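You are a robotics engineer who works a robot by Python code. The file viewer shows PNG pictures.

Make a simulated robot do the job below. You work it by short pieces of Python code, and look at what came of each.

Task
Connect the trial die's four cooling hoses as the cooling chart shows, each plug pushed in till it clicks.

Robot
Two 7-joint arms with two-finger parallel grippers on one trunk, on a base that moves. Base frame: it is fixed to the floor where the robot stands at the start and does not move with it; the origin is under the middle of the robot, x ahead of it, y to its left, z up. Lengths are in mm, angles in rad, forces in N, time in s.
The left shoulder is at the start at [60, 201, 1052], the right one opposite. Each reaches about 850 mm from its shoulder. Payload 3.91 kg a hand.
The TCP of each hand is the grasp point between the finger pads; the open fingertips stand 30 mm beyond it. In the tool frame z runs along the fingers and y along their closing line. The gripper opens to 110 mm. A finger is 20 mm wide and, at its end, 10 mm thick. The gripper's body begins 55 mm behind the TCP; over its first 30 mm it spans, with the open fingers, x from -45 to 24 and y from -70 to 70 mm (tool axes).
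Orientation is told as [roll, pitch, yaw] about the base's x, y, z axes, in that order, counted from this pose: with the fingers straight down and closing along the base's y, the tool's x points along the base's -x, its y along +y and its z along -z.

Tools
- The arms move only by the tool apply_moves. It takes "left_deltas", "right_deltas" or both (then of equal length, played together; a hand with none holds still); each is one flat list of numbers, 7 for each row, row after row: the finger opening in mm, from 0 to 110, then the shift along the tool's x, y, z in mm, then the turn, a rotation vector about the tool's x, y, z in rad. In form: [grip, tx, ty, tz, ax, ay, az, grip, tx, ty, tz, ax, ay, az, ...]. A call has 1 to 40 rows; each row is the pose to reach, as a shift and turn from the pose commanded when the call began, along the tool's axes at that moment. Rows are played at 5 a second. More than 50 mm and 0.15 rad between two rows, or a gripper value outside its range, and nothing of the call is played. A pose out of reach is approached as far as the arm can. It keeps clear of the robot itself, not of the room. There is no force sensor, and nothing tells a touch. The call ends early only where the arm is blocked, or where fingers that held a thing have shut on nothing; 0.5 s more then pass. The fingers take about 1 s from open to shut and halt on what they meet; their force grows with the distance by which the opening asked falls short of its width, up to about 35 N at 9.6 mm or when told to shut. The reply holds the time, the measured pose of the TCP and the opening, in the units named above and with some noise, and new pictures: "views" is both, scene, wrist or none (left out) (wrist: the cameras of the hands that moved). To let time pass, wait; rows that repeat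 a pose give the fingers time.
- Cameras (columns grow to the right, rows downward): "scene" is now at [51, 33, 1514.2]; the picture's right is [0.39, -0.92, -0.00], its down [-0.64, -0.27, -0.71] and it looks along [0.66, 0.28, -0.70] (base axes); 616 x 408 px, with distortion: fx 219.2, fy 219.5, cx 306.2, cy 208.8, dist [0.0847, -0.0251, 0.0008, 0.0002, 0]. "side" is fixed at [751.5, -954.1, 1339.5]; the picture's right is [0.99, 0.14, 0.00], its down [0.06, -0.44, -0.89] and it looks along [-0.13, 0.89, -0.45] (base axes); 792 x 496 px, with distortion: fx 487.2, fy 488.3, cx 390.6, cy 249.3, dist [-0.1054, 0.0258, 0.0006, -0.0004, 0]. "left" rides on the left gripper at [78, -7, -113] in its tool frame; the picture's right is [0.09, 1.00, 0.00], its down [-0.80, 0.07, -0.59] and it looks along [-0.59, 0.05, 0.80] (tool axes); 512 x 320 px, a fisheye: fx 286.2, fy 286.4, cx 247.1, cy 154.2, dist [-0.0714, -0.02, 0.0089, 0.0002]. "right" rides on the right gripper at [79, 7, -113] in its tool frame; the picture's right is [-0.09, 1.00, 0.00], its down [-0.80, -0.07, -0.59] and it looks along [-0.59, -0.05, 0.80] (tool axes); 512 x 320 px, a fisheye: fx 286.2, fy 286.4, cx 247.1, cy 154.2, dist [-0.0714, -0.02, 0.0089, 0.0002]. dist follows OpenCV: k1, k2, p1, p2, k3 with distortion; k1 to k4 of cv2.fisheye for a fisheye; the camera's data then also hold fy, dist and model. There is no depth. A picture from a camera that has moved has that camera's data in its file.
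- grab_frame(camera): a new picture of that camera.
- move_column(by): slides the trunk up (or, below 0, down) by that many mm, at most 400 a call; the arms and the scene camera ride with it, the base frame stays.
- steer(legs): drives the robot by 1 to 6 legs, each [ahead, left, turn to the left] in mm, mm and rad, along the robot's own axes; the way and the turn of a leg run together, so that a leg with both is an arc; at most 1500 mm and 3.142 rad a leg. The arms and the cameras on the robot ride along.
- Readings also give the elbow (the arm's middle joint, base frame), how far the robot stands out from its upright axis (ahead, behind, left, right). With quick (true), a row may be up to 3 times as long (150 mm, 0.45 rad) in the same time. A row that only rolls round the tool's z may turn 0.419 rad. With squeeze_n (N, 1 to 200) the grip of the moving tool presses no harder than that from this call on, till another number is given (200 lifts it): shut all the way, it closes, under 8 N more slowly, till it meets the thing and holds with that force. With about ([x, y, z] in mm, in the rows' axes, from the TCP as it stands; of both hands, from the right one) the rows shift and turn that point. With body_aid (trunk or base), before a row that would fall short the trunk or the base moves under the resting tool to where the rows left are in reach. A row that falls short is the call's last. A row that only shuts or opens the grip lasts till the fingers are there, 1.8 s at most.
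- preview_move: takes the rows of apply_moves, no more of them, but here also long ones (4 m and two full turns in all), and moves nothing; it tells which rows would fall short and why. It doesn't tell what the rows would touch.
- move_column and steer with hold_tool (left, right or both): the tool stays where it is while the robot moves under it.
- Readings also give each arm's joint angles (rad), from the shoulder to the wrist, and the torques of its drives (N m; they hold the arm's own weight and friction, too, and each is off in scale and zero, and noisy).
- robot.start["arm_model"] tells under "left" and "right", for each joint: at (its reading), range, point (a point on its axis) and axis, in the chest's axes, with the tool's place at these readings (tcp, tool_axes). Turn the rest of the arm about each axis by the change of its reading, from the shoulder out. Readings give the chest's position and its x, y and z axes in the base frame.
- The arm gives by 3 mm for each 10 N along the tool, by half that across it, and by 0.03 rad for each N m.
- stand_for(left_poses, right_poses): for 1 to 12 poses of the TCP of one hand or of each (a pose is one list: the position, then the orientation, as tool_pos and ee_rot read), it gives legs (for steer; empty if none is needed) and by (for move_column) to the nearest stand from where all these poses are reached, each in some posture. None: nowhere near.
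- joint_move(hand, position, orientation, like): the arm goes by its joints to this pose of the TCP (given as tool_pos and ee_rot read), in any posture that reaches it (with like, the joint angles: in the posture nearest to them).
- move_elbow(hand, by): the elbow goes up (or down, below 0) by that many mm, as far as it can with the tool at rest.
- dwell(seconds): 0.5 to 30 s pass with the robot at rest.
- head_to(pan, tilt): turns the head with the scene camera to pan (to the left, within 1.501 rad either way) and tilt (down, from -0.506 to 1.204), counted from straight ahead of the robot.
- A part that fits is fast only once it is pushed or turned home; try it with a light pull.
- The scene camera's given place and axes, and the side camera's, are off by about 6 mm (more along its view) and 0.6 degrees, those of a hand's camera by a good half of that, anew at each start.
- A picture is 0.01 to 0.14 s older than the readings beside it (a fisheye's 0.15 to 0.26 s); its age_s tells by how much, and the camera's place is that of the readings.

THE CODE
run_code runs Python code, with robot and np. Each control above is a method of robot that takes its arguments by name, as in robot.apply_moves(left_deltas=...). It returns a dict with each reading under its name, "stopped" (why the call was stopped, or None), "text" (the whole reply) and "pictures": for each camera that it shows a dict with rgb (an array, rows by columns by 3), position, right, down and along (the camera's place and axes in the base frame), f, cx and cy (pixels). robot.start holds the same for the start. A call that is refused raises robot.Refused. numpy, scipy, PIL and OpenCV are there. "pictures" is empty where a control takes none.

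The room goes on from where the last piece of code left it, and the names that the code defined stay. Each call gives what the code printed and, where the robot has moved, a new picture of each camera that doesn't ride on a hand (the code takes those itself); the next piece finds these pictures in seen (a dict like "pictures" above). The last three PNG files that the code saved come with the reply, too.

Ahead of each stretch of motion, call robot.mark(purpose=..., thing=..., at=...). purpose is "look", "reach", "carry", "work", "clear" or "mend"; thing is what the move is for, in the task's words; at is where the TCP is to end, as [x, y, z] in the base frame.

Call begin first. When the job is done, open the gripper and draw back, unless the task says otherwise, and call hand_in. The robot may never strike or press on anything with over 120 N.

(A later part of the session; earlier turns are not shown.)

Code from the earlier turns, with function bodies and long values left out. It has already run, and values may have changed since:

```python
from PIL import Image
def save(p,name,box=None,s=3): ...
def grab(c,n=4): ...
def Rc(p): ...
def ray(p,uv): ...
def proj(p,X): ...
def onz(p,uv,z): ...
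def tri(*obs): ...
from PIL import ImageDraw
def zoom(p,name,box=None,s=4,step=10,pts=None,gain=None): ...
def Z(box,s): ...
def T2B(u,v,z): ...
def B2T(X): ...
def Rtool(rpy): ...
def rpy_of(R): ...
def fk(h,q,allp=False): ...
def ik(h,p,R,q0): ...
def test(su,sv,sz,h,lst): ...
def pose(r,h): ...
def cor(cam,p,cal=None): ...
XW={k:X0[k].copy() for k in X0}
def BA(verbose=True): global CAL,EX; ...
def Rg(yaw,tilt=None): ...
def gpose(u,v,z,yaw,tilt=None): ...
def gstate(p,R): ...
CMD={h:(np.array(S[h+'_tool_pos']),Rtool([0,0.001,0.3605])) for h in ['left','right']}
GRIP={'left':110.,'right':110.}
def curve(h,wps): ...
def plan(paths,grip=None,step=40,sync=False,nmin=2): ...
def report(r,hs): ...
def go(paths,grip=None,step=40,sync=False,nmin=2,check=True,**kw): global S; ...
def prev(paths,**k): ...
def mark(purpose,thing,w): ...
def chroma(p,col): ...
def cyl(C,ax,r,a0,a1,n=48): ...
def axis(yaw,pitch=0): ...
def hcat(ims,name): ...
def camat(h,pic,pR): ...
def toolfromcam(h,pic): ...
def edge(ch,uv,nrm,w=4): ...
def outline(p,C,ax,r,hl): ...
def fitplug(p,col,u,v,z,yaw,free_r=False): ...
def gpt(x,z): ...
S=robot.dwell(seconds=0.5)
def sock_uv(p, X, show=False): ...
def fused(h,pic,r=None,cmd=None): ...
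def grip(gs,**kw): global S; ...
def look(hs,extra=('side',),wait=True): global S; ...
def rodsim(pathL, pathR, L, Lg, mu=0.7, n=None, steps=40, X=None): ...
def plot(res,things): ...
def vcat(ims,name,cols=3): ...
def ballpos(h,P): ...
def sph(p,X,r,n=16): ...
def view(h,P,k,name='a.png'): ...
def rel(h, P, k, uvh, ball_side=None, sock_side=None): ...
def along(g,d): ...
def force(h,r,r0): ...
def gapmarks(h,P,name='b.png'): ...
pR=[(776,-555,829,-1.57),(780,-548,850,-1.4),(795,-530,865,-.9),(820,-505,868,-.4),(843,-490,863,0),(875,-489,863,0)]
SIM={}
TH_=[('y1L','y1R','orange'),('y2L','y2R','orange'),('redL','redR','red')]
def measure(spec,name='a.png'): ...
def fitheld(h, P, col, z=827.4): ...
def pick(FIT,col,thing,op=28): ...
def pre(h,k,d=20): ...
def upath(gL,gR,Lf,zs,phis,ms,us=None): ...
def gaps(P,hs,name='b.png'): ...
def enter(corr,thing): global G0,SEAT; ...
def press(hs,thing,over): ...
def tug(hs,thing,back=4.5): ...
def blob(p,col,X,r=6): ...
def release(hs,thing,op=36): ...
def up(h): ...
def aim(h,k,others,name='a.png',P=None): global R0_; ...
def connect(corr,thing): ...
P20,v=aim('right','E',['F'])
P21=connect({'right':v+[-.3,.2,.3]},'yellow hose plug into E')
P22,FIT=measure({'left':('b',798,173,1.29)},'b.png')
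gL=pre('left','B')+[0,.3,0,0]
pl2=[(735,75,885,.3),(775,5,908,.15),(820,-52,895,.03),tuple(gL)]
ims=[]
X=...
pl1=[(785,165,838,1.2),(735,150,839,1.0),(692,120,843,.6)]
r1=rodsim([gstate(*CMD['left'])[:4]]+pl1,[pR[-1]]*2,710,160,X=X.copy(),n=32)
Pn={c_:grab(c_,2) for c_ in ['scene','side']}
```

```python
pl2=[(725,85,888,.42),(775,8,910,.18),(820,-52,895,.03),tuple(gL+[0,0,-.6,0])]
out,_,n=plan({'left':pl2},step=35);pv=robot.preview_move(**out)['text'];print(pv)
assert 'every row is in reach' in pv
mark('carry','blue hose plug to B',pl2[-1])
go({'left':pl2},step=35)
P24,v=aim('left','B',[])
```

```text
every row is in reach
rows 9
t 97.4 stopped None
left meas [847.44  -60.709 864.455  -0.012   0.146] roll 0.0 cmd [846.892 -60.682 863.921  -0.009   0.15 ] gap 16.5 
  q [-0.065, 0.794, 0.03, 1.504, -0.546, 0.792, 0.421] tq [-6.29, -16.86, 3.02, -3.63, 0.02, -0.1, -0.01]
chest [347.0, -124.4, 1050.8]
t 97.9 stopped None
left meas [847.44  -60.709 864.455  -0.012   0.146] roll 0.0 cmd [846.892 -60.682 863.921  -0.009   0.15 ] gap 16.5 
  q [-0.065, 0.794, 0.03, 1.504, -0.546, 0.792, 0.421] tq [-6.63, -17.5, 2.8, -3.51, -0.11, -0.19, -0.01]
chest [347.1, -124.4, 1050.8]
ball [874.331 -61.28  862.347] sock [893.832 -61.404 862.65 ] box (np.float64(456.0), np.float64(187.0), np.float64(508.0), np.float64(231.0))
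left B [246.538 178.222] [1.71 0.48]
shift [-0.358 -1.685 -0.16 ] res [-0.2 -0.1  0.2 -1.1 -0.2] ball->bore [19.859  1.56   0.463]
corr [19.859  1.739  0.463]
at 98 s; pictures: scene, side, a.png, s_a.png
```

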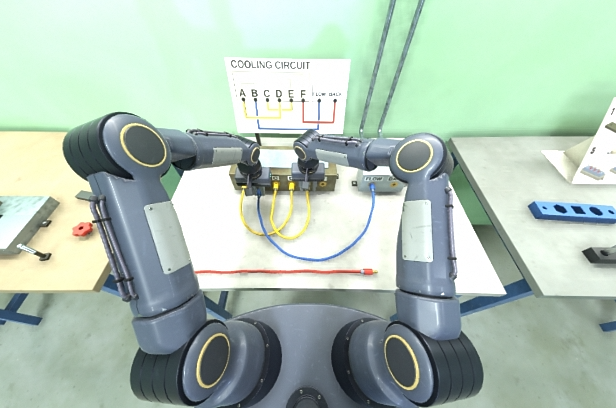

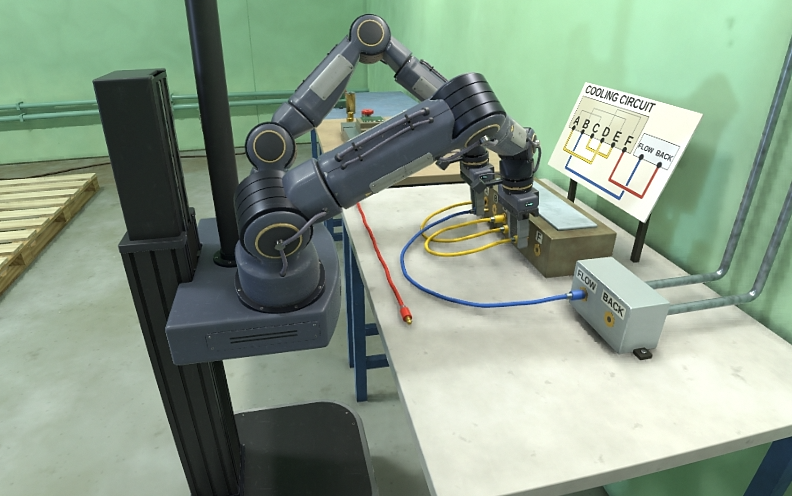

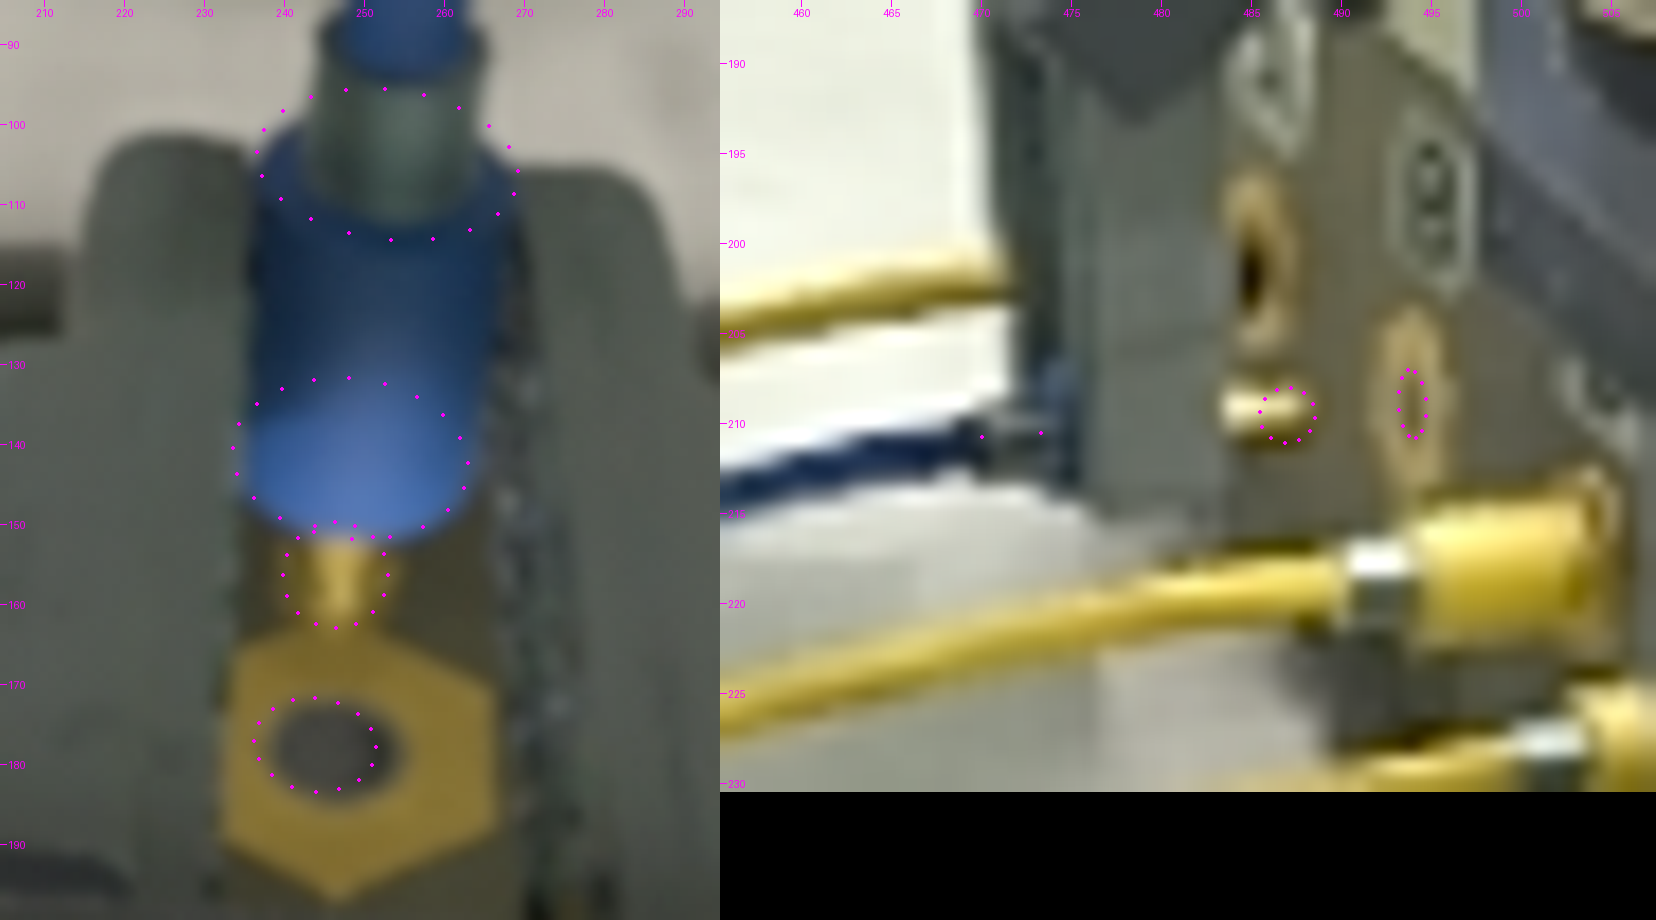

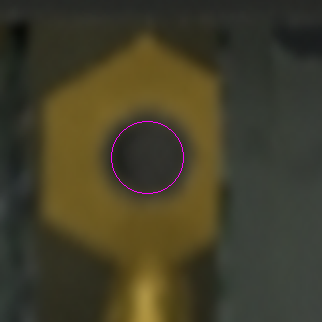

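```python
P25=connect({'left':np.array([19.8,1.4,0.0])},'blue hose plug into B')
```

```text
rows 4
t 98.9 stopped None
left meas [867.617 -59.22  865.542  -0.01    0.142] roll 0.004 cmd [870.991 -59.499 863.921  -0.009   0.15 ] gap 16.5 
  q [-0.054, 0.845, 0.038, 1.4, -0.531, 0.845, 0.386] tq [-7.34, -17.58, 3.26, -4.97, -0.21, -0.93, -0.04]
chest [346.6, -124.5, 1050.8]
{'left': array([ 3.2, -0.8,  0.2])}
rows 5
t 100.3 stopped None
left meas [881.533 -60.912 863.832  -0.012   0.139] roll 0.005 cmd [890.99  -59.679 863.421  -0.009   0.175] gap 16.5 
  q [-0.051, 0.885, 0.042, 1.325, -0.52, 0.881, 0.363] tq [-6.65, -19.29, 2.76, -11.13, -2.09, -5.27, -0.03]
chest [344.2, -125.0, 1051.7]
t 100.8 stopped None
left meas [881.533 -60.912 863.832  -0.012   0.139] roll 0.005 cmd [890.99  -59.679 863.421  -0.009   0.175] gap 16.7 
  q [-0.051, 0.885, 0.042, 1.325, -0.52, 0.88, 0.363] tq [-7.19, -19.49, 2.7, -10.76, -2.15, -5.36, 0.0]
chest [344.3, -124.9, 1051.7]
{'left': array([25.4,  0.8, -5.9])}
hex tip rows for gap 0,2,4,6,8 [160.4 162.9 165.3 167.8 170.2]
rows 3
t 101.5 stopped None
left meas [881.43  -60.822 863.566  -0.011   0.149] roll -0.001 cmd [874.791 -59.533 863.521  -0.009   0.142] gap 16.7 
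  q [-0.049, 0.864, 0.042, 1.36, -0.522, 0.852, 0.368] tq [-6.87, -16.99, 2.09, -0.45, 0.56, 1.7, 0.03]
chest [348.5, -122.5, 1050.2]
t 102.0 stopped None
left meas [880.038 -59.724 864.884  -0.011   0.154] roll -0.001 cmd [874.791 -59.533 863.521  -0.009   0.142] gap 16.7 
  q [-0.051, 0.859, 0.04, 1.367, -0.524, 0.845, 0.372] tq [-6.94, -17.95, 2.22, -0.09, 0.67, 2.23, 0.03]
chest [348.7, -122.4, 1050.2]
{'left': array([-12.2,   0.4,   4.7])}
hex tip rows for gap 0,2,4,6,8 [160.3 162.9 165.3 167.8 170.2]
at 102 s; pictures: scene, side, b.png, c.png
```

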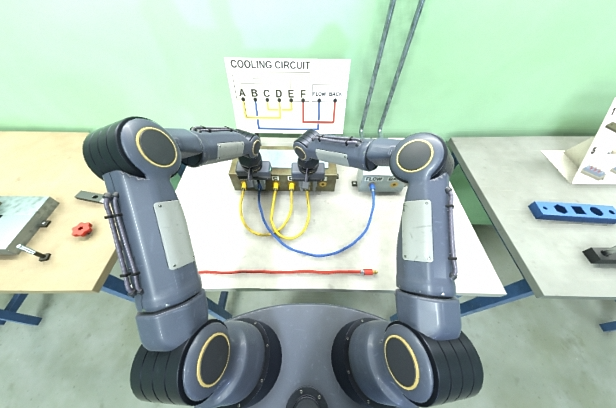

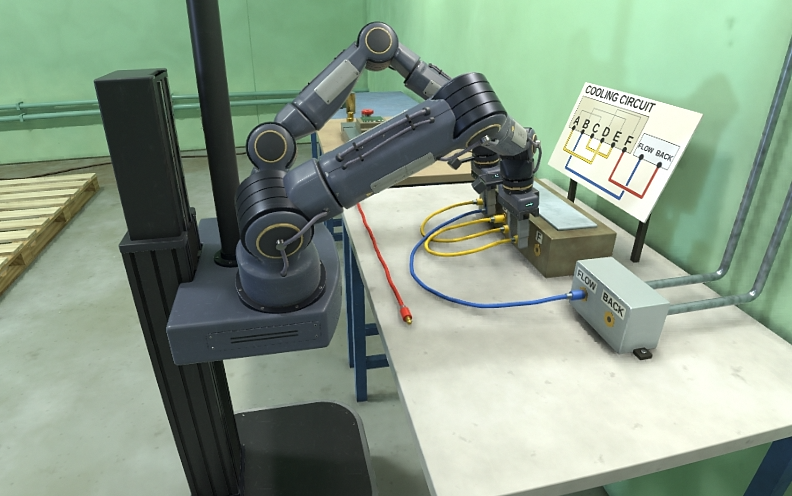

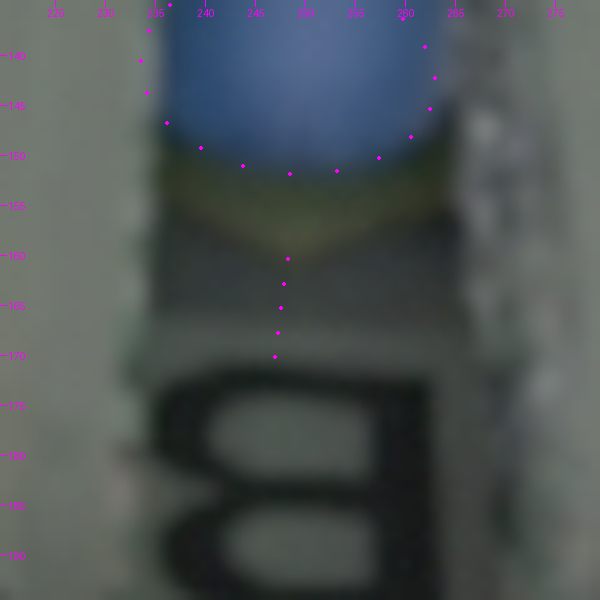

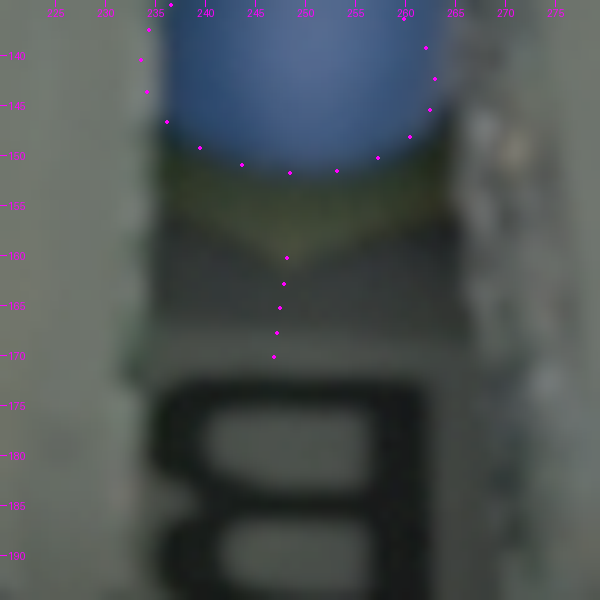

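```python
gL=B2T(XW['redL']);gR=B2T(XW['redR'])
paths={'left':[up('left'),(730,55,928,.7),(580,178,897,1.48),gpt([gL[0],gL[1],1.57],868)],
       'right':[up('right'),(730,-335,928,-.7),(580,-418,897,-1.48),gpt([gR[0],gR[1],-1.57],868)]}
out,_,n=plan({h:paths[h]+[tuple(np.array(paths[h][-1])-[0,0,40,0])] for h in paths});pv=robot.preview_move(**out)['text'];print(pv)
assert 'every row is in reach' in pv
release(['left'],'blue hose plug in B')
mark('reach','red cooling hose plugs',paths['left'][-1])
go(paths)
P26,FIT=measure({'left':('r',gL[0],gL[1],1.57),'right':('r',gR[0],gR[1],-1.57)})
```

```text
every row is in reach
t 103.0 stopped None
left meas [873.047 -59.927 862.352  -0.011   0.145] roll -0.004 cmd [874.791 -59.533 863.521  -0.009   0.142] gap 35.5 
  q [-0.049, 0.857, 0.04, 1.377, -0.522, 0.848, 0.372] tq [-6.59, -17.64, 2.94, -3.9, 0.0, -0.09, -0.01]
chest [346.8, -123.2, 1050.7]
rows 18
t 107.0 stopped None
left meas [564.279 190.117 871.163   1.566   0.148] roll 0.004 cmd [563.508 190.633 868.      1.57    0.15 ] gap 35.5 
  q [0.131, 0.216, -0.553, 2.185, -0.567, 0.529, 1.367] tq [-2.96, -8.89, 0.99, -2.09, -0.27, -0.05, 0.01]
right meas [ 563.517 -427.145  867.462   -1.571    0.148] roll 0.001 cmd [ 561.514 -426.43   868.      -1.57     0.15 ] gap 36.4 
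  q [-0.08, 0.363, 0.185, 2.417, -0.897, 0.726, 2.62] tq [-2.73, -7.57, 1.97, -2.57, -0.05, 0.18, -0.03]
chest [345.1, -124.4, 1051.9]
t 107.5 stopped None
left meas [565.12  189.462 870.559   1.563   0.147] roll 0.004 cmd [563.508 190.633 868.      1.57    0.15 ] gap 35.5 
  q [0.127, 0.216, -0.553, 2.185, -0.569, 0.531, 1.37] tq [-2.98, -8.57, 0.9, -2.19, -0.26, 0.01, 0.02]
right meas [ 563.788 -427.028  867.662   -1.567    0.148] roll 0.001 cmd [ 561.514 -426.43   868.      -1.57     0.15 ] gap 36.4 
  q [-0.08, 0.363, 0.185, 2.416, -0.895, 0.728, 2.616] tq [-2.52, -7.67, 1.84, -2.43, -0.05, 0.15, 0.01]
chest [345.0, -124.4, 1051.9]
left plug [562.856 193.626   1.565   8.564] 0.15 in cmd terms [561.977 194.749   1.569  -2.16 ]
right plug [ 560.616 -427.557   -1.577    8.637] 0.11 in cmd terms [ 559.123 -427.041   -1.579   -0.554]
at 108 s; pictures: scene, side, a.png
```

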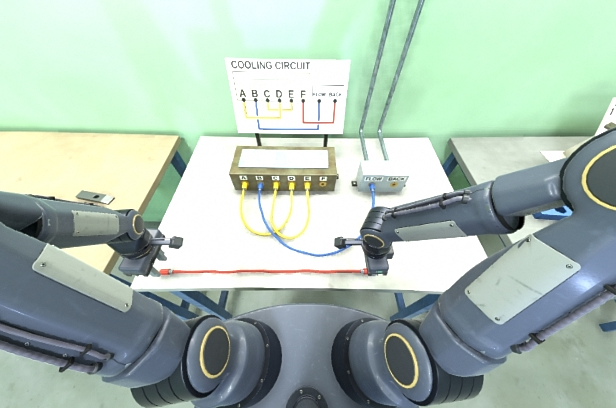

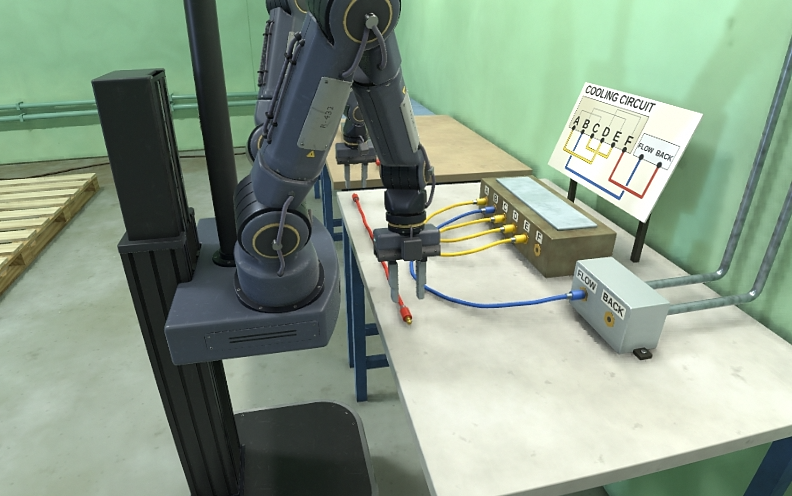

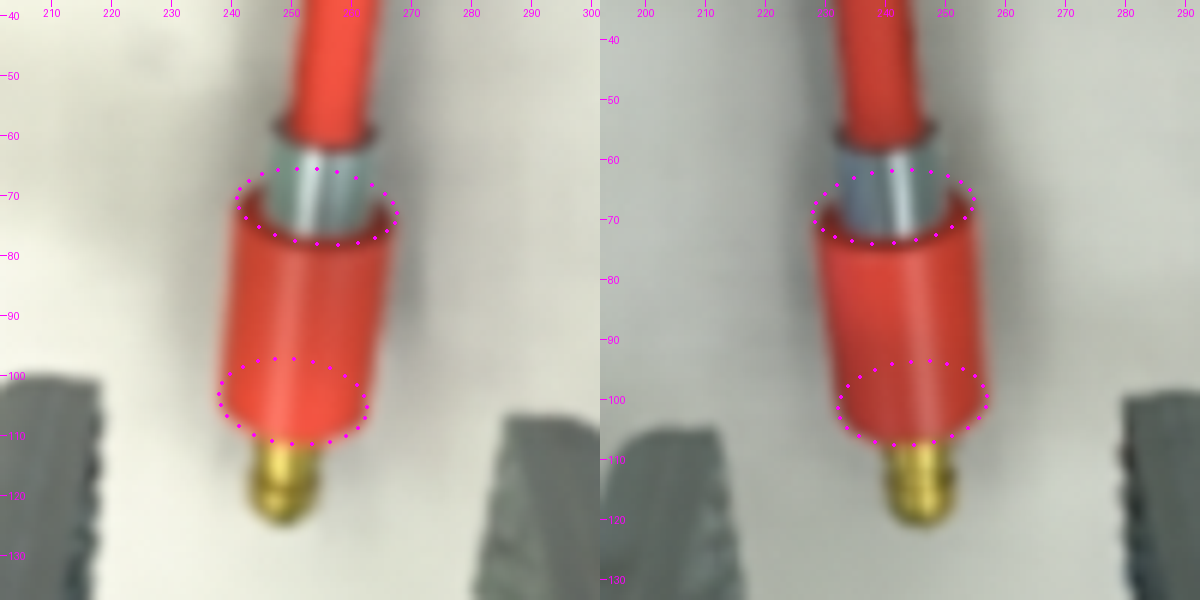

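```python
FIT['left'][3]=-1.7
P27=pick(FIT,'r','red cooling hose plugs',28)
gL=pre('left','F')+[0,.6,0,0];gR=pre('right','BACK')+[0,2.5,0,0]
paths=upath(gL,gR,577,[890,945,962,945,892],[.1,.3,.56,.82,.97],[.02,.2,.55,.88,.99],[.02,.17,.45,.78,.95])
for h in paths: print(np.array(paths[h]).round(2))
res=rodsim([gstate(*CMD['left'])[:4]]+paths['left'],[gstate(*CMD['right'])[:4]]+paths['right'],572,165)
print([ (round(r[0][:,2].min()),round(r[0][:,0].min()),round(r[1])) for r in res[::3]]);plot(res,[]).save('b.png')
out,_,n=plan({h:paths[h]+[tuple(np.array(paths[h][-1])+[46,0,0,0])] for h in paths},sync=True,step=38);print(n,robot.preview_move(**out)['text'])
```

```text
rows 3
t 109.2 stopped None
left meas [562.333 191.238 827.559   1.573   0.147] roll 0.004 cmd [561.972 191.449 827.      1.569   0.15 ] gap 28.6 
  q [0.215, 0.358, -0.529, 2.201, -0.595, 0.365, 1.414] tq [-2.72, -10.42, 0.9, -1.77, -0.08, -0.12, -0.02]
right meas [ 560.455 -423.905  829.962   -1.575    0.148] roll -0.003 cmd [ 559.148 -423.741  828.146   -1.579    0.15 ] gap 28.4 
  q [-0.126, 0.518, 0.093, 2.435, -1.098, 0.606, 2.831] tq [-2.65, -7.6, 1.81, -1.79, 0.05, 0.22, -0.08]
chest [345.2, -124.4, 1051.5]
t 110.0 stopped None
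left meas [563.768 190.257 827.177   1.574   0.152] roll 0.007 cmd [561.972 191.449 827.      1.569   0.15 ] gap 16.5 
  q [0.199, 0.361, -0.543, 2.201, -0.607, 0.363, 1.433] tq [-3.27, -9.82, 0.75, -1.52, -0.15, -0.02, 0.0]
right meas [ 560.407 -423.484  829.566   -1.575    0.149] roll -0.003 cmd [ 559.148 -423.741  828.146   -1.579    0.15 ] gap 16.2 
  q [-0.127, 0.52, 0.091, 2.433, -1.098, 0.607, 2.833] tq [-2.96, -8.51, 1.65, -1.44, 0.01, 0.1, 0.0]
chest [345.2, -124.3, 1051.5]
left held [563.169 190.806 827.41    1.572   0.153] 2.9 (array([-2.872, -0.   , 24.452]), array([-0.988, -0.   ,  0.152]))
right held [ 559.893 -423.151  829.161   -1.577    0.151] 5.0 (array([-4.716,  0.   , 26.496]), array([-0.989,  0.   ,  0.15 ]))
[[ 567.66  182.1   890.      1.41]
 [ 610.43  112.19  945.      1.1 ]
 [ 689.98  -36.72  962.      0.69]
 [ 782.65 -204.57  945.      0.27]
 [ 829.7  -287.43  892.      0.04]
 [ 843.57 -299.7   862.71   -0.01]]
[[ 564.68 -427.15  890.     -1.42]
 [ 606.01 -472.1   945.     -1.11]
 [ 683.48 -546.53  962.     -0.7 ]
 [ 775.85 -589.25  945.     -0.29]
 [ 824.12 -576.57  892.     -0.06]
 [ 838.3  -570.69  864.45   -0.01]]
[(823, 559, -37), (822, 558, 323), (839, 553, 323), (862, 545, 247), (882, 546, 170), (890, 548, 109), (890, 554, 46), (884, 563, 2), (869, 581, -27), (851, 598, -37), (823, 610, -39), (822, 607, -35), (822, 607, 14), (822, 608, 29)]
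19 every row is in reach
at 110 s; pictures: scene, side, a.png, b.png
```

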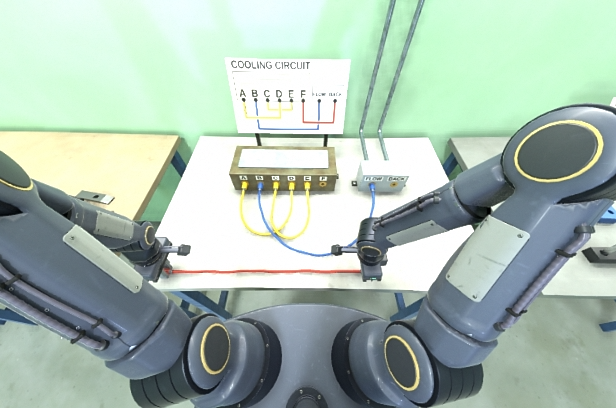

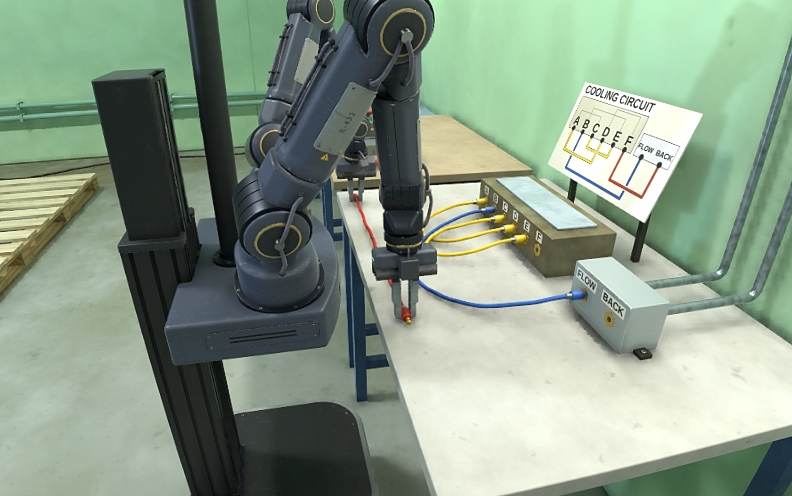

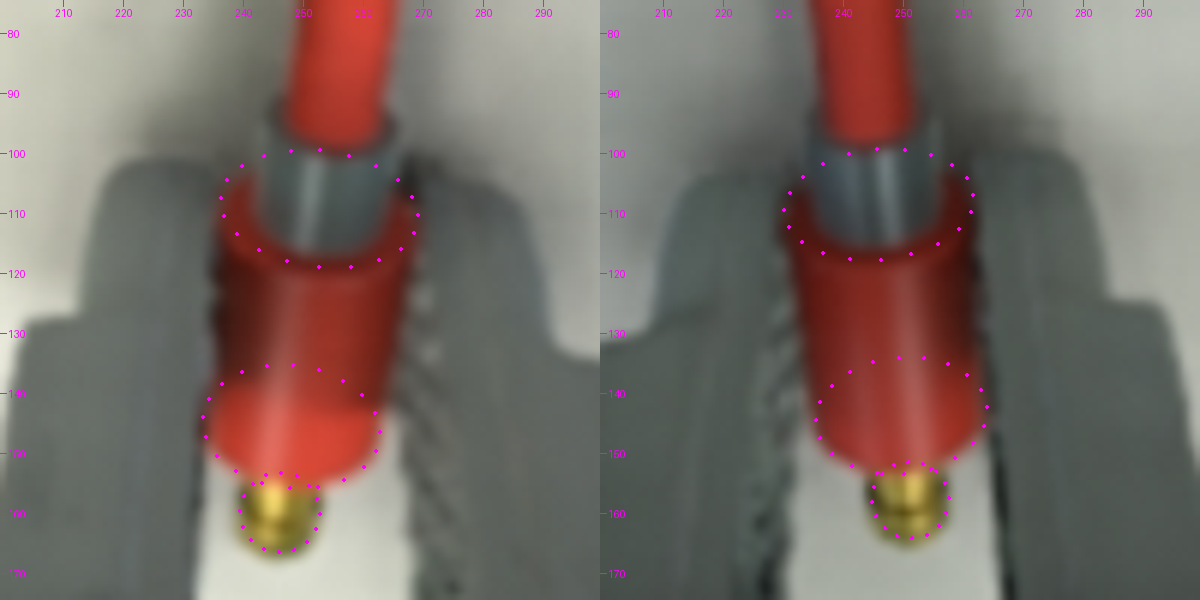

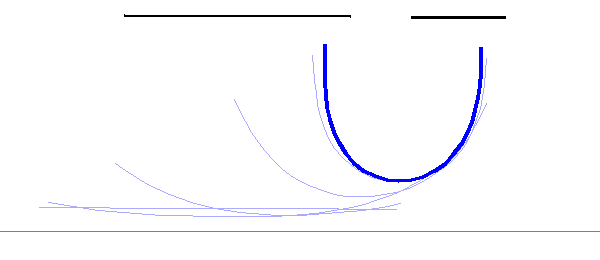

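```python
mark('carry','red hose to F and BACK',gL)
go(paths,sync=True,step=38)
P28=look(['left','right']);R0_=S
_,vL=aim('left','F',[],'a.png',P28);_,vR=aim('right','BACK',[],'b.png',P28)
hcat([Image.open('s_a.png'),Image.open('s_b.png')],'c.png')
zhL,zsL=view('left',P28,'F','a.png');zhR,zsR=view('right',P28,'BACK','b.png')
```

```text
rows 18
t 114.7 stopped None
left meas [ 843.014 -298.534  863.373   -0.007    0.151] roll 0.002 cmd [ 843.565 -299.697  862.707   -0.009    0.15 ] gap 16.5 
  q [-0.436, 1.105, 0.133, 1.192, -0.616, 0.976, 0.846] tq [-6.54, -20.35, 2.89, -3.69, -0.13, -0.24, -0.02]
right meas [ 837.195 -569.189  863.77    -0.008    0.15 ] roll 0.001 cmd [ 838.297 -570.689  864.454   -0.009    0.15 ] gap 16.2 
  q [0.396, 0.712, 0.248, 1.478, -0.651, 0.833, 0.175] tq [-4.82, -16.67, 3.58, -4.29, -0.02, -0.19, -0.03]
chest [347.4, -123.9, 1053.2]
t 115.2 stopped None
left meas [ 843.014 -298.534  863.373   -0.007    0.151] roll 0.002 cmd [ 843.565 -299.697  862.707   -0.009    0.15 ] gap 16.5 
  q [-0.436, 1.105, 0.133, 1.192, -0.616, 0.976, 0.846] tq [-7.14, -20.06, 2.9, -3.9, -0.15, -0.17, 0.01]
right meas [ 837.125 -569.376  863.57    -0.008    0.15 ] roll 0.001 cmd [ 838.297 -570.689  864.454   -0.009    0.15 ] gap 16.2 
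  q [0.396, 0.712, 0.25, 1.478, -0.651, 0.833, 0.175] tq [-5.3, -16.3, 3.58, -4.68, 0.03, -0.17, -0.02]
chest [347.4, -123.9, 1053.2]
ball [ 871.407 -299.372  863.37 ] sock [ 891.77  -300.731  862.621] box (np.float64(498.0), np.float64(227.0), np.float64(550.0), np.float64(271.0))
left F [239.953 180.336] [-1.16  0.18]
shift [-0.152  1.114 -0.035] res [ 0.1 -0.  -0.4  0.7 -0. ] ball->bore [20.516 -2.473 -0.714]
corr [20.516 -2.289 -0.714]
ball [ 867.801 -570.314  861.894] sock [ 888.632 -573.642  862.675] box (np.float64(570.0), np.float64(297.0), np.float64(622.0), np.float64(341.0))
right BACK [250.359 182.67 ] [1.   2.16]
shift [-1.776 -0.847 -0.597] res [-0.1 -0.3 -0.9 -0.9 -0.7] ball->bore [22.606 -2.481  1.378]
corr [22.606 -2.278  1.378]
ball [ 871.407 -299.372  863.37 ] sock [ 891.77  -300.731  862.621] box (np.float64(498.0), np.float64(227.0), np.float64(550.0), np.float64(271.0))
ball [ 867.801 -570.314  861.894] sock [ 888.632 -573.642  862.675] box (np.float64(570.0), np.float64(297.0), np.float64(622.0), np.float64(341.0))
at 115 s; pictures: scene, side, c.png, a.png, b.png
```

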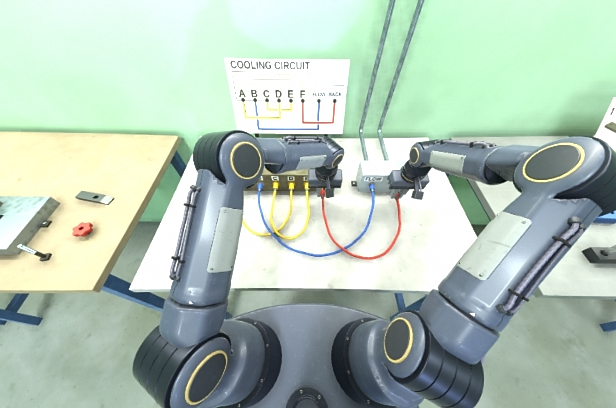

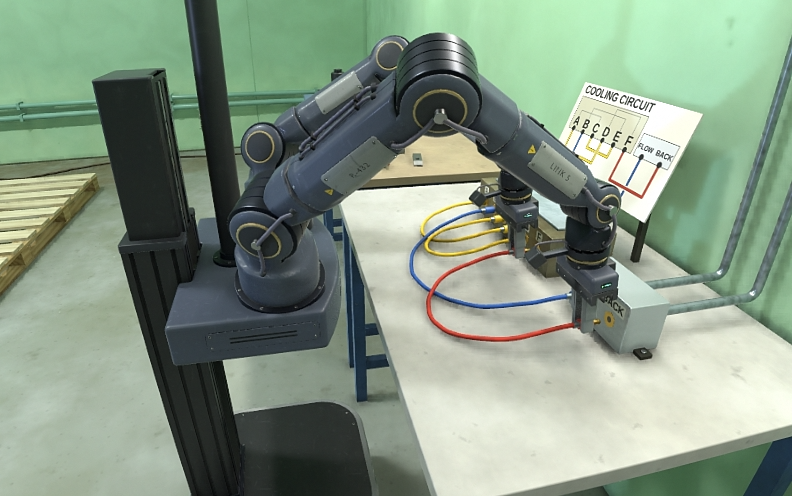

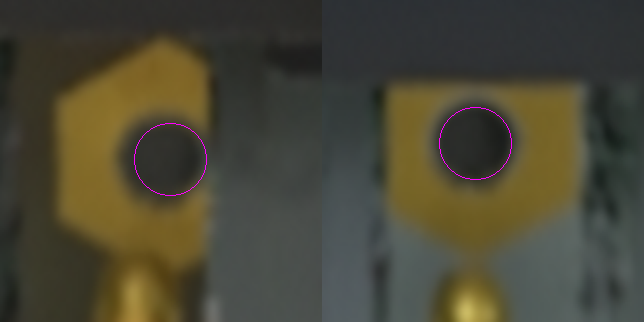

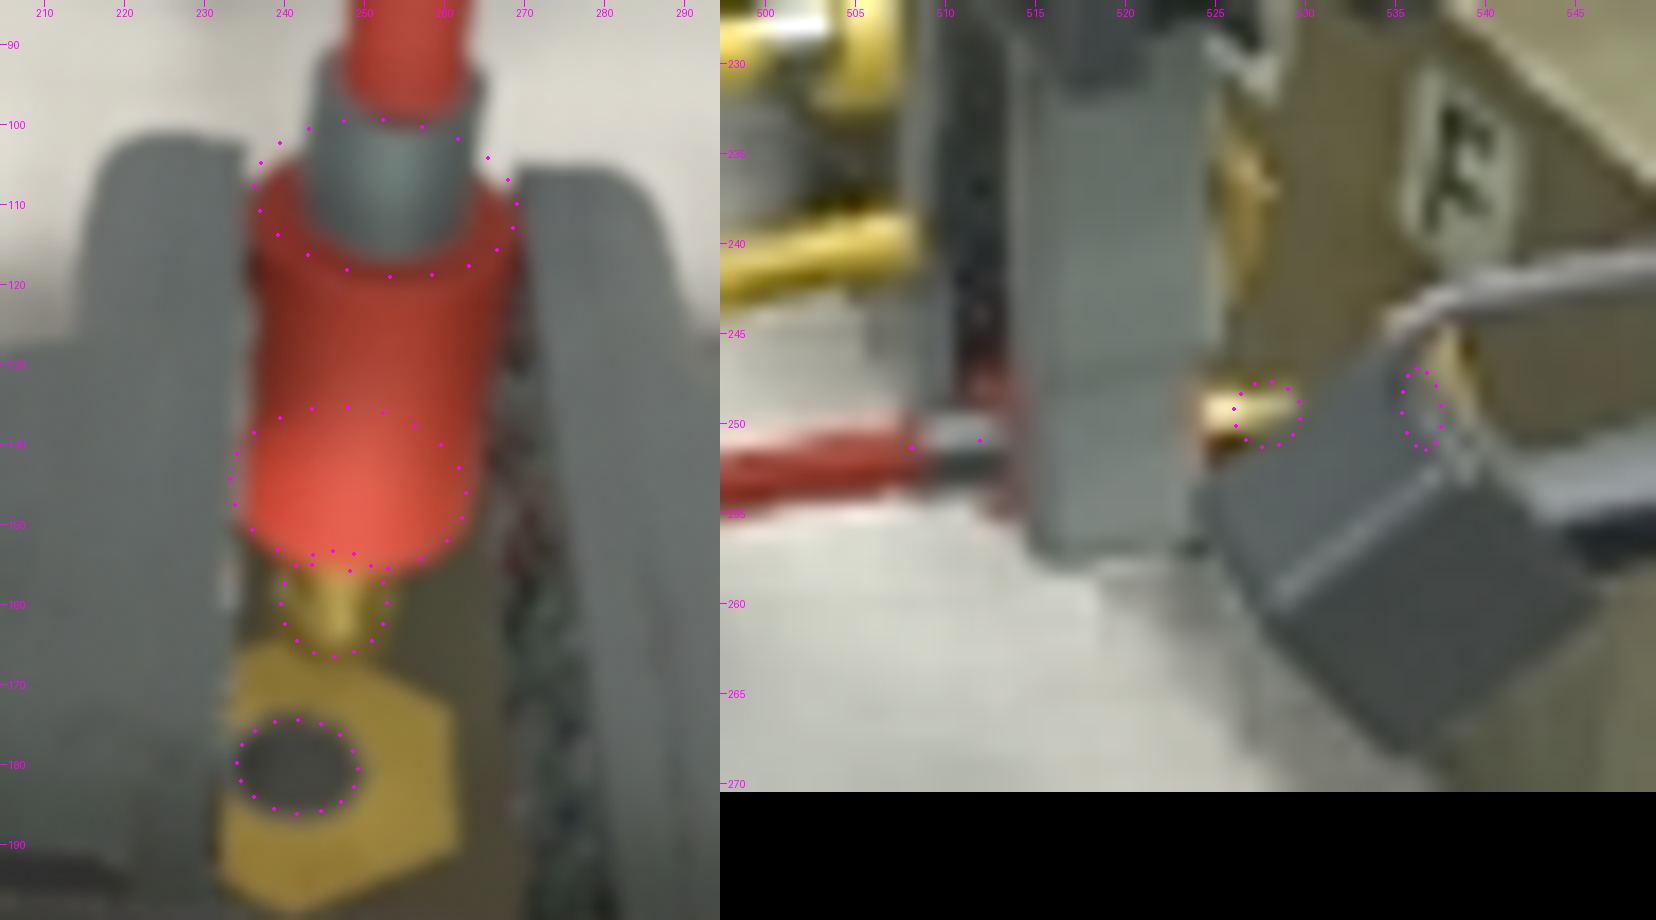

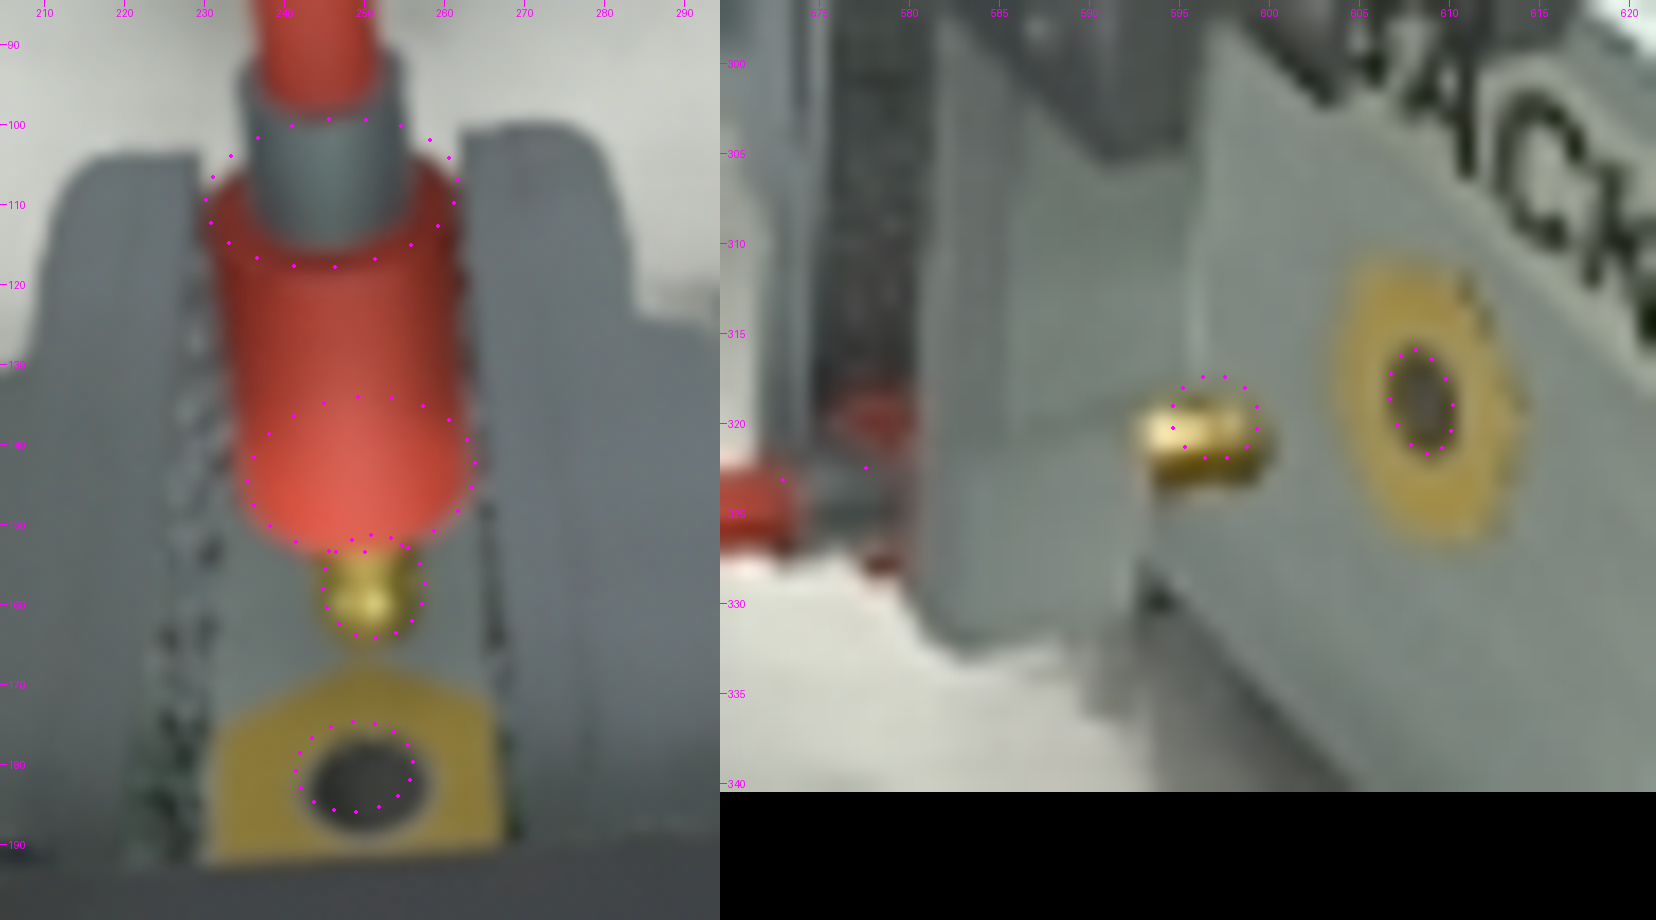

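```python
vR=rel('right',P28,'BACK',np.array([250.36,182.67]),zsR(1224,441),zsR(1423,402));vR[1]+=.5
vL=rel('left',P28,'F',zhL(296,768));vL[1]+=.1
print(vL,vR)
assert abs(vR[2]-2)<1.2 and abs(vL[1]+1.3)<1
P29=connect({'left':vL,'right':vR},'red hose plugs into F and BACK')
```

```text
shift [-0.197 -1.07  -1.71 ] res [ 0.3 -0.9  0.1 -0.7 -2.1 -1.2 -0.4] ball->bore [21.027 -2.258  2.491]
shift [-0.189  0.121 -0.063] res [ 0.  -0.  -0.1  0.  -0.1] ball->bore [20.553 -1.48  -0.686]
[20.553 -1.38  -0.686] [21.027 -1.758  2.491]
rows 5
t 116.6 stopped None
left meas [ 866.062 -300.802  863.973   -0.005    0.151] roll 0.004 cmd [ 868.417 -301.301  862.021   -0.009    0.15 ] gap 16.5 
  q [-0.424, 1.166, 0.138, 1.063, -0.604, 1.033, 0.792] tq [-7.08, -18.76, 2.56, -4.64, -0.44, -1.16, -0.04]
right meas [ 861.068 -572.031  866.518   -0.007    0.135] roll 0.002 cmd [ 863.624 -572.675  866.945   -0.009    0.15 ] gap 16.2 
  q [0.38, 0.775, 0.257, 1.347, -0.63, 0.913, 0.134] tq [-6.24, -19.81, 4.32, -7.81, -0.56, -1.43, 0.07]
chest [346.3, -125.5, 1051.6]
{'left': array([ 4.5, -2.2, -3.5]), 'right': array([ 5.2, -2.2,  4.5])}
rows 6
t 118.2 stopped None
left meas [ 877.565 -300.463  862.143   -0.009    0.142] roll 0.01 cmd [ 890.416 -301.499  861.521   -0.009    0.175] gap 16.5 
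  q [-0.414, 1.215, 0.143, 0.963, -0.593, 1.084, 0.745] tq [-5.11, -24.17, 1.0, -10.96, -3.51, -5.5, -0.09]
right meas [ 871.042 -571.436  864.038   -0.006    0.141] roll 0.002 cmd [ 885.623 -572.873  866.445   -0.009    0.175] gap 16.2 
  q [0.368, 0.819, 0.255, 1.276, -0.627, 0.939, 0.12] tq [-10.37, -20.86, 7.67, -13.42, -0.56, -5.11, -0.06]
chest [342.3, -125.5, 1052.8]
t 118.7 stopped None
left meas [ 877.694 -300.404  862.143   -0.009    0.142] roll 0.01 cmd [ 890.416 -301.499  861.521   -0.009    0.175] gap 16.5 
  q [-0.414, 1.215, 0.143, 0.963, -0.592, 1.084, 0.745] tq [-4.89, -24.15, 0.83, -11.1, -3.58, -5.44, -0.08]
right meas [ 871.427 -571.448  864.022   -0.007    0.136] roll 0.005 cmd [ 885.623 -572.873  866.445   -0.009    0.175] gap 16.2 
  q [0.368, 0.82, 0.257, 1.271, -0.625, 0.946, 0.117] tq [-10.27, -21.93, 7.43, -13.51, -0.75, -5.39, -0.05]
chest [342.5, -125.4, 1052.8]
{'left': array([27.7, -4.8, -4.1]), 'right': array([22.5, -1.3,  5.1])}
hex tip rows for gap 0,2,4,6,8 [164.6 167.1 169.5 171.9 174.2]
hex tip rows for gap 0,2,4,6,8 [161.8 164.2 166.6 168.9 171.2]
rows 3
t 119.6 stopped None
left meas [ 877.497 -300.495  861.788   -0.003    0.155] roll 0.002 cmd [ 871.417 -301.328  861.621   -0.009    0.142] gap 16.5 
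  q [-0.421, 1.176, 0.134, 1.033, -0.6, 1.037, 0.778] tq [-9.46, -18.07, 4.52, -1.23, 1.69, 0.87, 0.01]
right meas [ 871.359 -571.416  863.852   -0.007    0.145] roll 0.002 cmd [ 866.624 -572.702  866.545   -0.009    0.142] gap 16.2 
  q [0.37, 0.787, 0.251, 1.321, -0.628, 0.915, 0.131] tq [-5.1, -19.25, 3.43, -3.01, 0.28, 1.2, 0.01]
chest [349.5, -124.0, 1053.4]
t 120.1 stopped None
left meas [ 877.556 -300.362  861.877   -0.009    0.152] roll 0.006 cmd [ 871.417 -301.328  861.621   -0.009    0.142] gap 16.5 
  q [-0.421, 1.178, 0.136, 1.026, -0.599, 1.045, 0.771] tq [-10.99, -17.46, 5.35, -0.87, 2.2, 0.96, -0.04]
right meas [ 871.313 -571.406  863.759   -0.007    0.147] roll 0.001 cmd [ 866.624 -572.702  866.545   -0.009    0.142] gap 16.2 
  q [0.372, 0.785, 0.251, 1.323, -0.628, 0.909, 0.131] tq [-4.8, -19.71, 3.06, -2.21, 0.32, 1.77, -0.01]
chest [349.3, -123.9, 1053.4]
{'left': array([-11.1,  -4. ,   0.1]), 'right': array([-10. ,   0.5,   6.5])}
hex tip rows for gap 0,2,4,6,8 [164.6 167.1 169.5 171.9 174.3]
hex tip rows for gap 0,2,4,6,8 [161.8 164.2 166.6 169.  171.3]
at 120 s; pictures: scene, side, b.png, c.png
```

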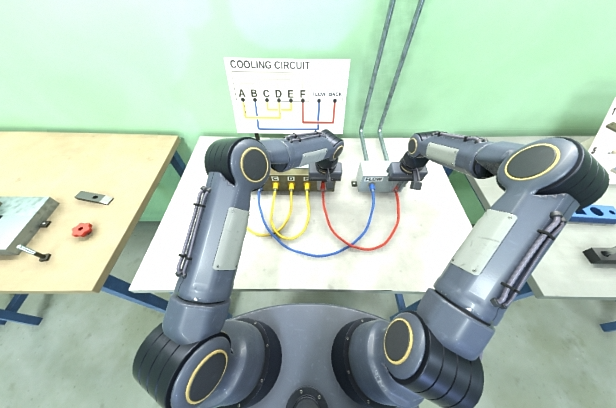

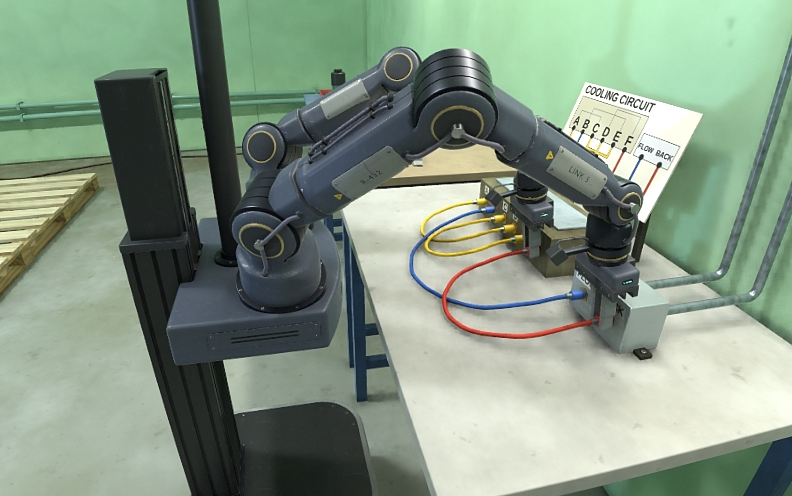

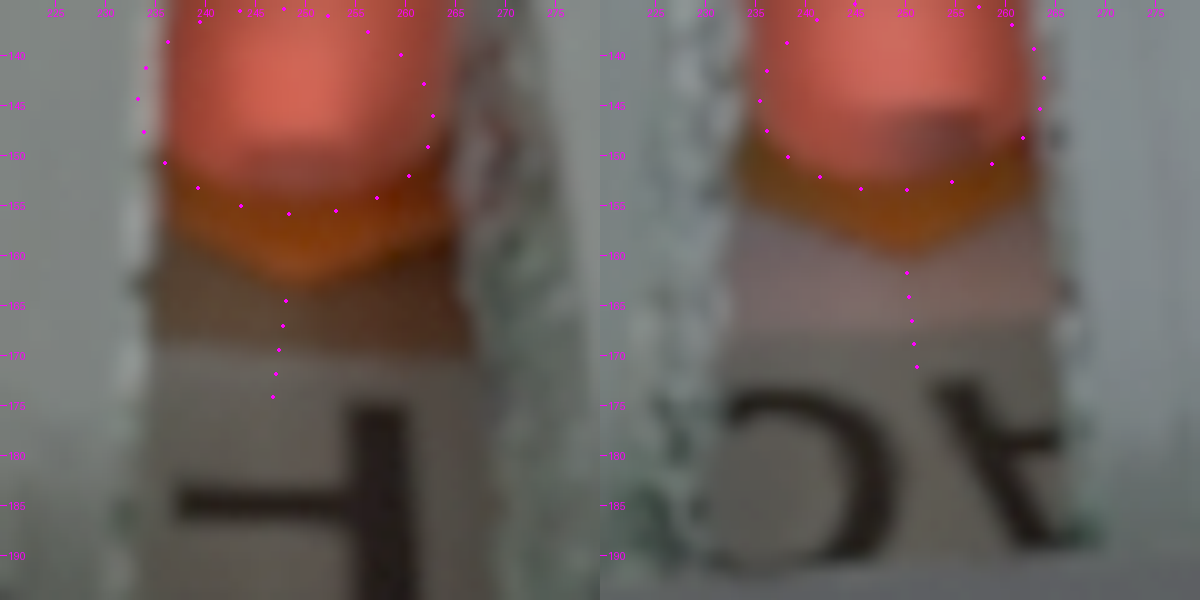

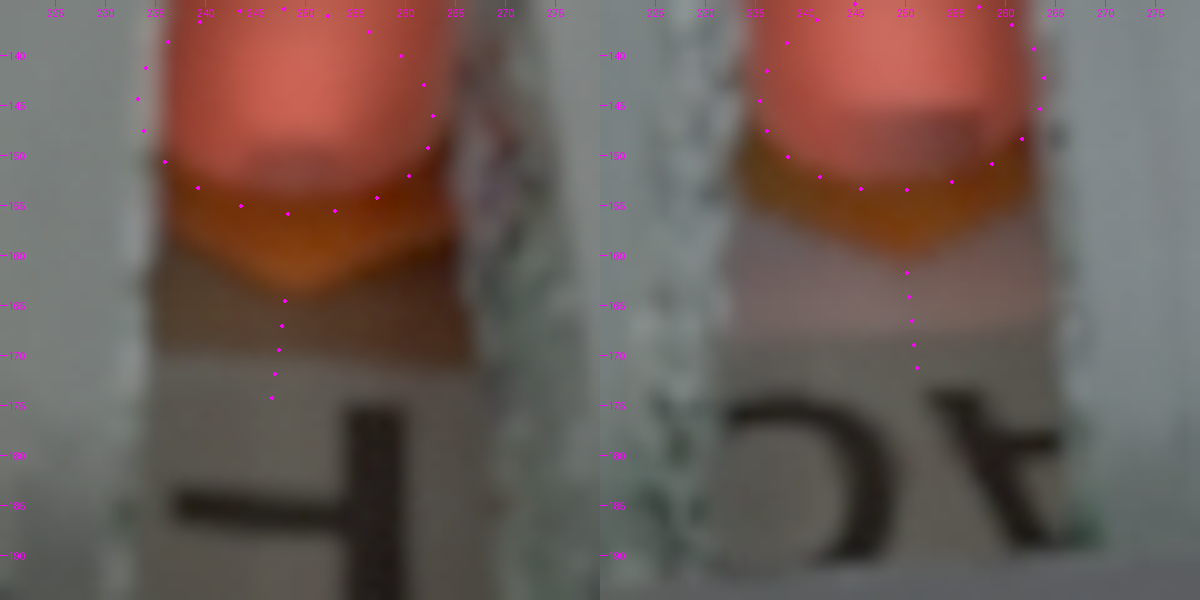

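```python
release(['left','right'],'red hose in F and BACK',40)
paths={'left':[up('left'),(720,-120,1040,0)],'right':[up('right'),(700,-600,1060,0)]}
out,_,n=plan(paths)
for h in paths:
    rows=np.array(out[h+'_deltas']).reshape(-1,7);rows[4:,0]=90;out[h+'_deltas']=[float(x) for x in rows.ravel()]
pv=robot.preview_move(**out)['text'];print(pv);assert 'every row is in reach' in pv
mark('clear','cooling hoses',paths['left'][-1])
S=robot.apply_moves(**out);print(S['text'])
for h in paths: CMD[h]=gpose(*paths[h][-1]);GRIP[h]=90
PF=look(['left','right'],extra=('side','scene'))
zoom(PF['side'],'a.png',(390,70,720,360),4,20)
zoom(PF['scene'],'b.png',(210,50,430,270),5,20,gain=1.3)
hcat([zoom(PF[h],None,(0,0,512,210),2,1000).rotate(180) for h in ['left','right']],'c.png')
```

```text
t 121.4 stopped None
left meas [ 871.713 -302.234  862.442   -0.008    0.142] roll 0.005 cmd [ 871.417 -301.328  861.621   -0.009    0.142] gap 40.5 
  q [-0.422, 1.183, 0.138, 1.028, -0.593, 1.051, 0.771] tq [-7.09, -20.87, 2.69, -4.13, -0.17, -0.13, -0.01]
right meas [ 866.009 -572.979  867.428   -0.008    0.138] roll 0.003 cmd [ 866.624 -572.702  866.545   -0.009    0.142] gap 40.4 
  q [0.372, 0.784, 0.253, 1.321, -0.623, 0.925, 0.126] tq [-5.95, -17.32, 3.6, -4.95, 0.02, -0.13, -0.02]
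chest [346.4, -124.4, 1053.2]
every row is in reach
t: 123.9
left_tool_pos: [712.6, 138.8, 1064.3]
left_ee_rot: [0.0, -0.152, 0.358]
left_finger_gap: 89.9
left_joint angles: [-0.267, 0.312, 0.185, 1.759, -0.485, 1.131, 0.635]
left_joint torques: [-4.45, -9.95, 2.55, -4.64, -0.29, -0.1, 0.04]
left_elbow: [395.1, 200.0, 1365.0]
right_tool_pos: [863.4, -318.9, 1085.0]
right_ee_rot: [0.003, -0.152, 0.359]
right_finger_gap: 89.8
right_joint angles: [0.527, 0.084, 0.332, 1.686, -0.36, 1.173, -0.119]
right_joint torques: [-2.2, -9.66, 2.31, -5.7, 0.1, -0.05, -0.05]
right_elbow: [541.9, -406.0, 1364.0]
left joints allow a turn about the tool's z of: [3.84, -2.443]
right joints allow a turn about the tool's z of: [3.142, -2.967]
trunk travel left (down, up): [-496.0, 94.0]
robot x, y, heading: [341.9, -122.5, 0.357]
stands out: [473.0, 287.0, 357.0, 424.0]
chest position: [345.8, -124.4, 1052.3]
chest axes: [[0.9357, 0.3527, -0.0014], [-0.3527, 0.9357, 0.0005], [0.0015, 0.0001, 1.0]]
head pan, tilt: [-0.002, 0.949]
t 124.4 stopped None
left meas [ 719.808 -119.906 1040.677    0.       0.152] roll 0.002 cmd [ 720.   -120.   1040.      0.      0.15] gap 89.9 
  q [-0.269, 0.312, 0.185, 1.758, -0.487, 1.134, 0.637] tq [-4.01, -9.67, 2.68, -4.59, -0.19, -0.15, 0.01]
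right meas [ 700.503 -601.088 1061.27     0.003    0.15 ] roll 0.005 cmd [ 700.   -600.   1060.      0.      0.15] gap 89.8 
  q [0.527, 0.084, 0.332, 1.684, -0.361, 1.173, -0.119] tq [-2.52, -9.15, 2.86, -6.16, -0.01, -0.14, 0.0]
chest [345.8, -124.4, 1052.3]
at 124 s; pictures: scene, side, a.png, b.png
```

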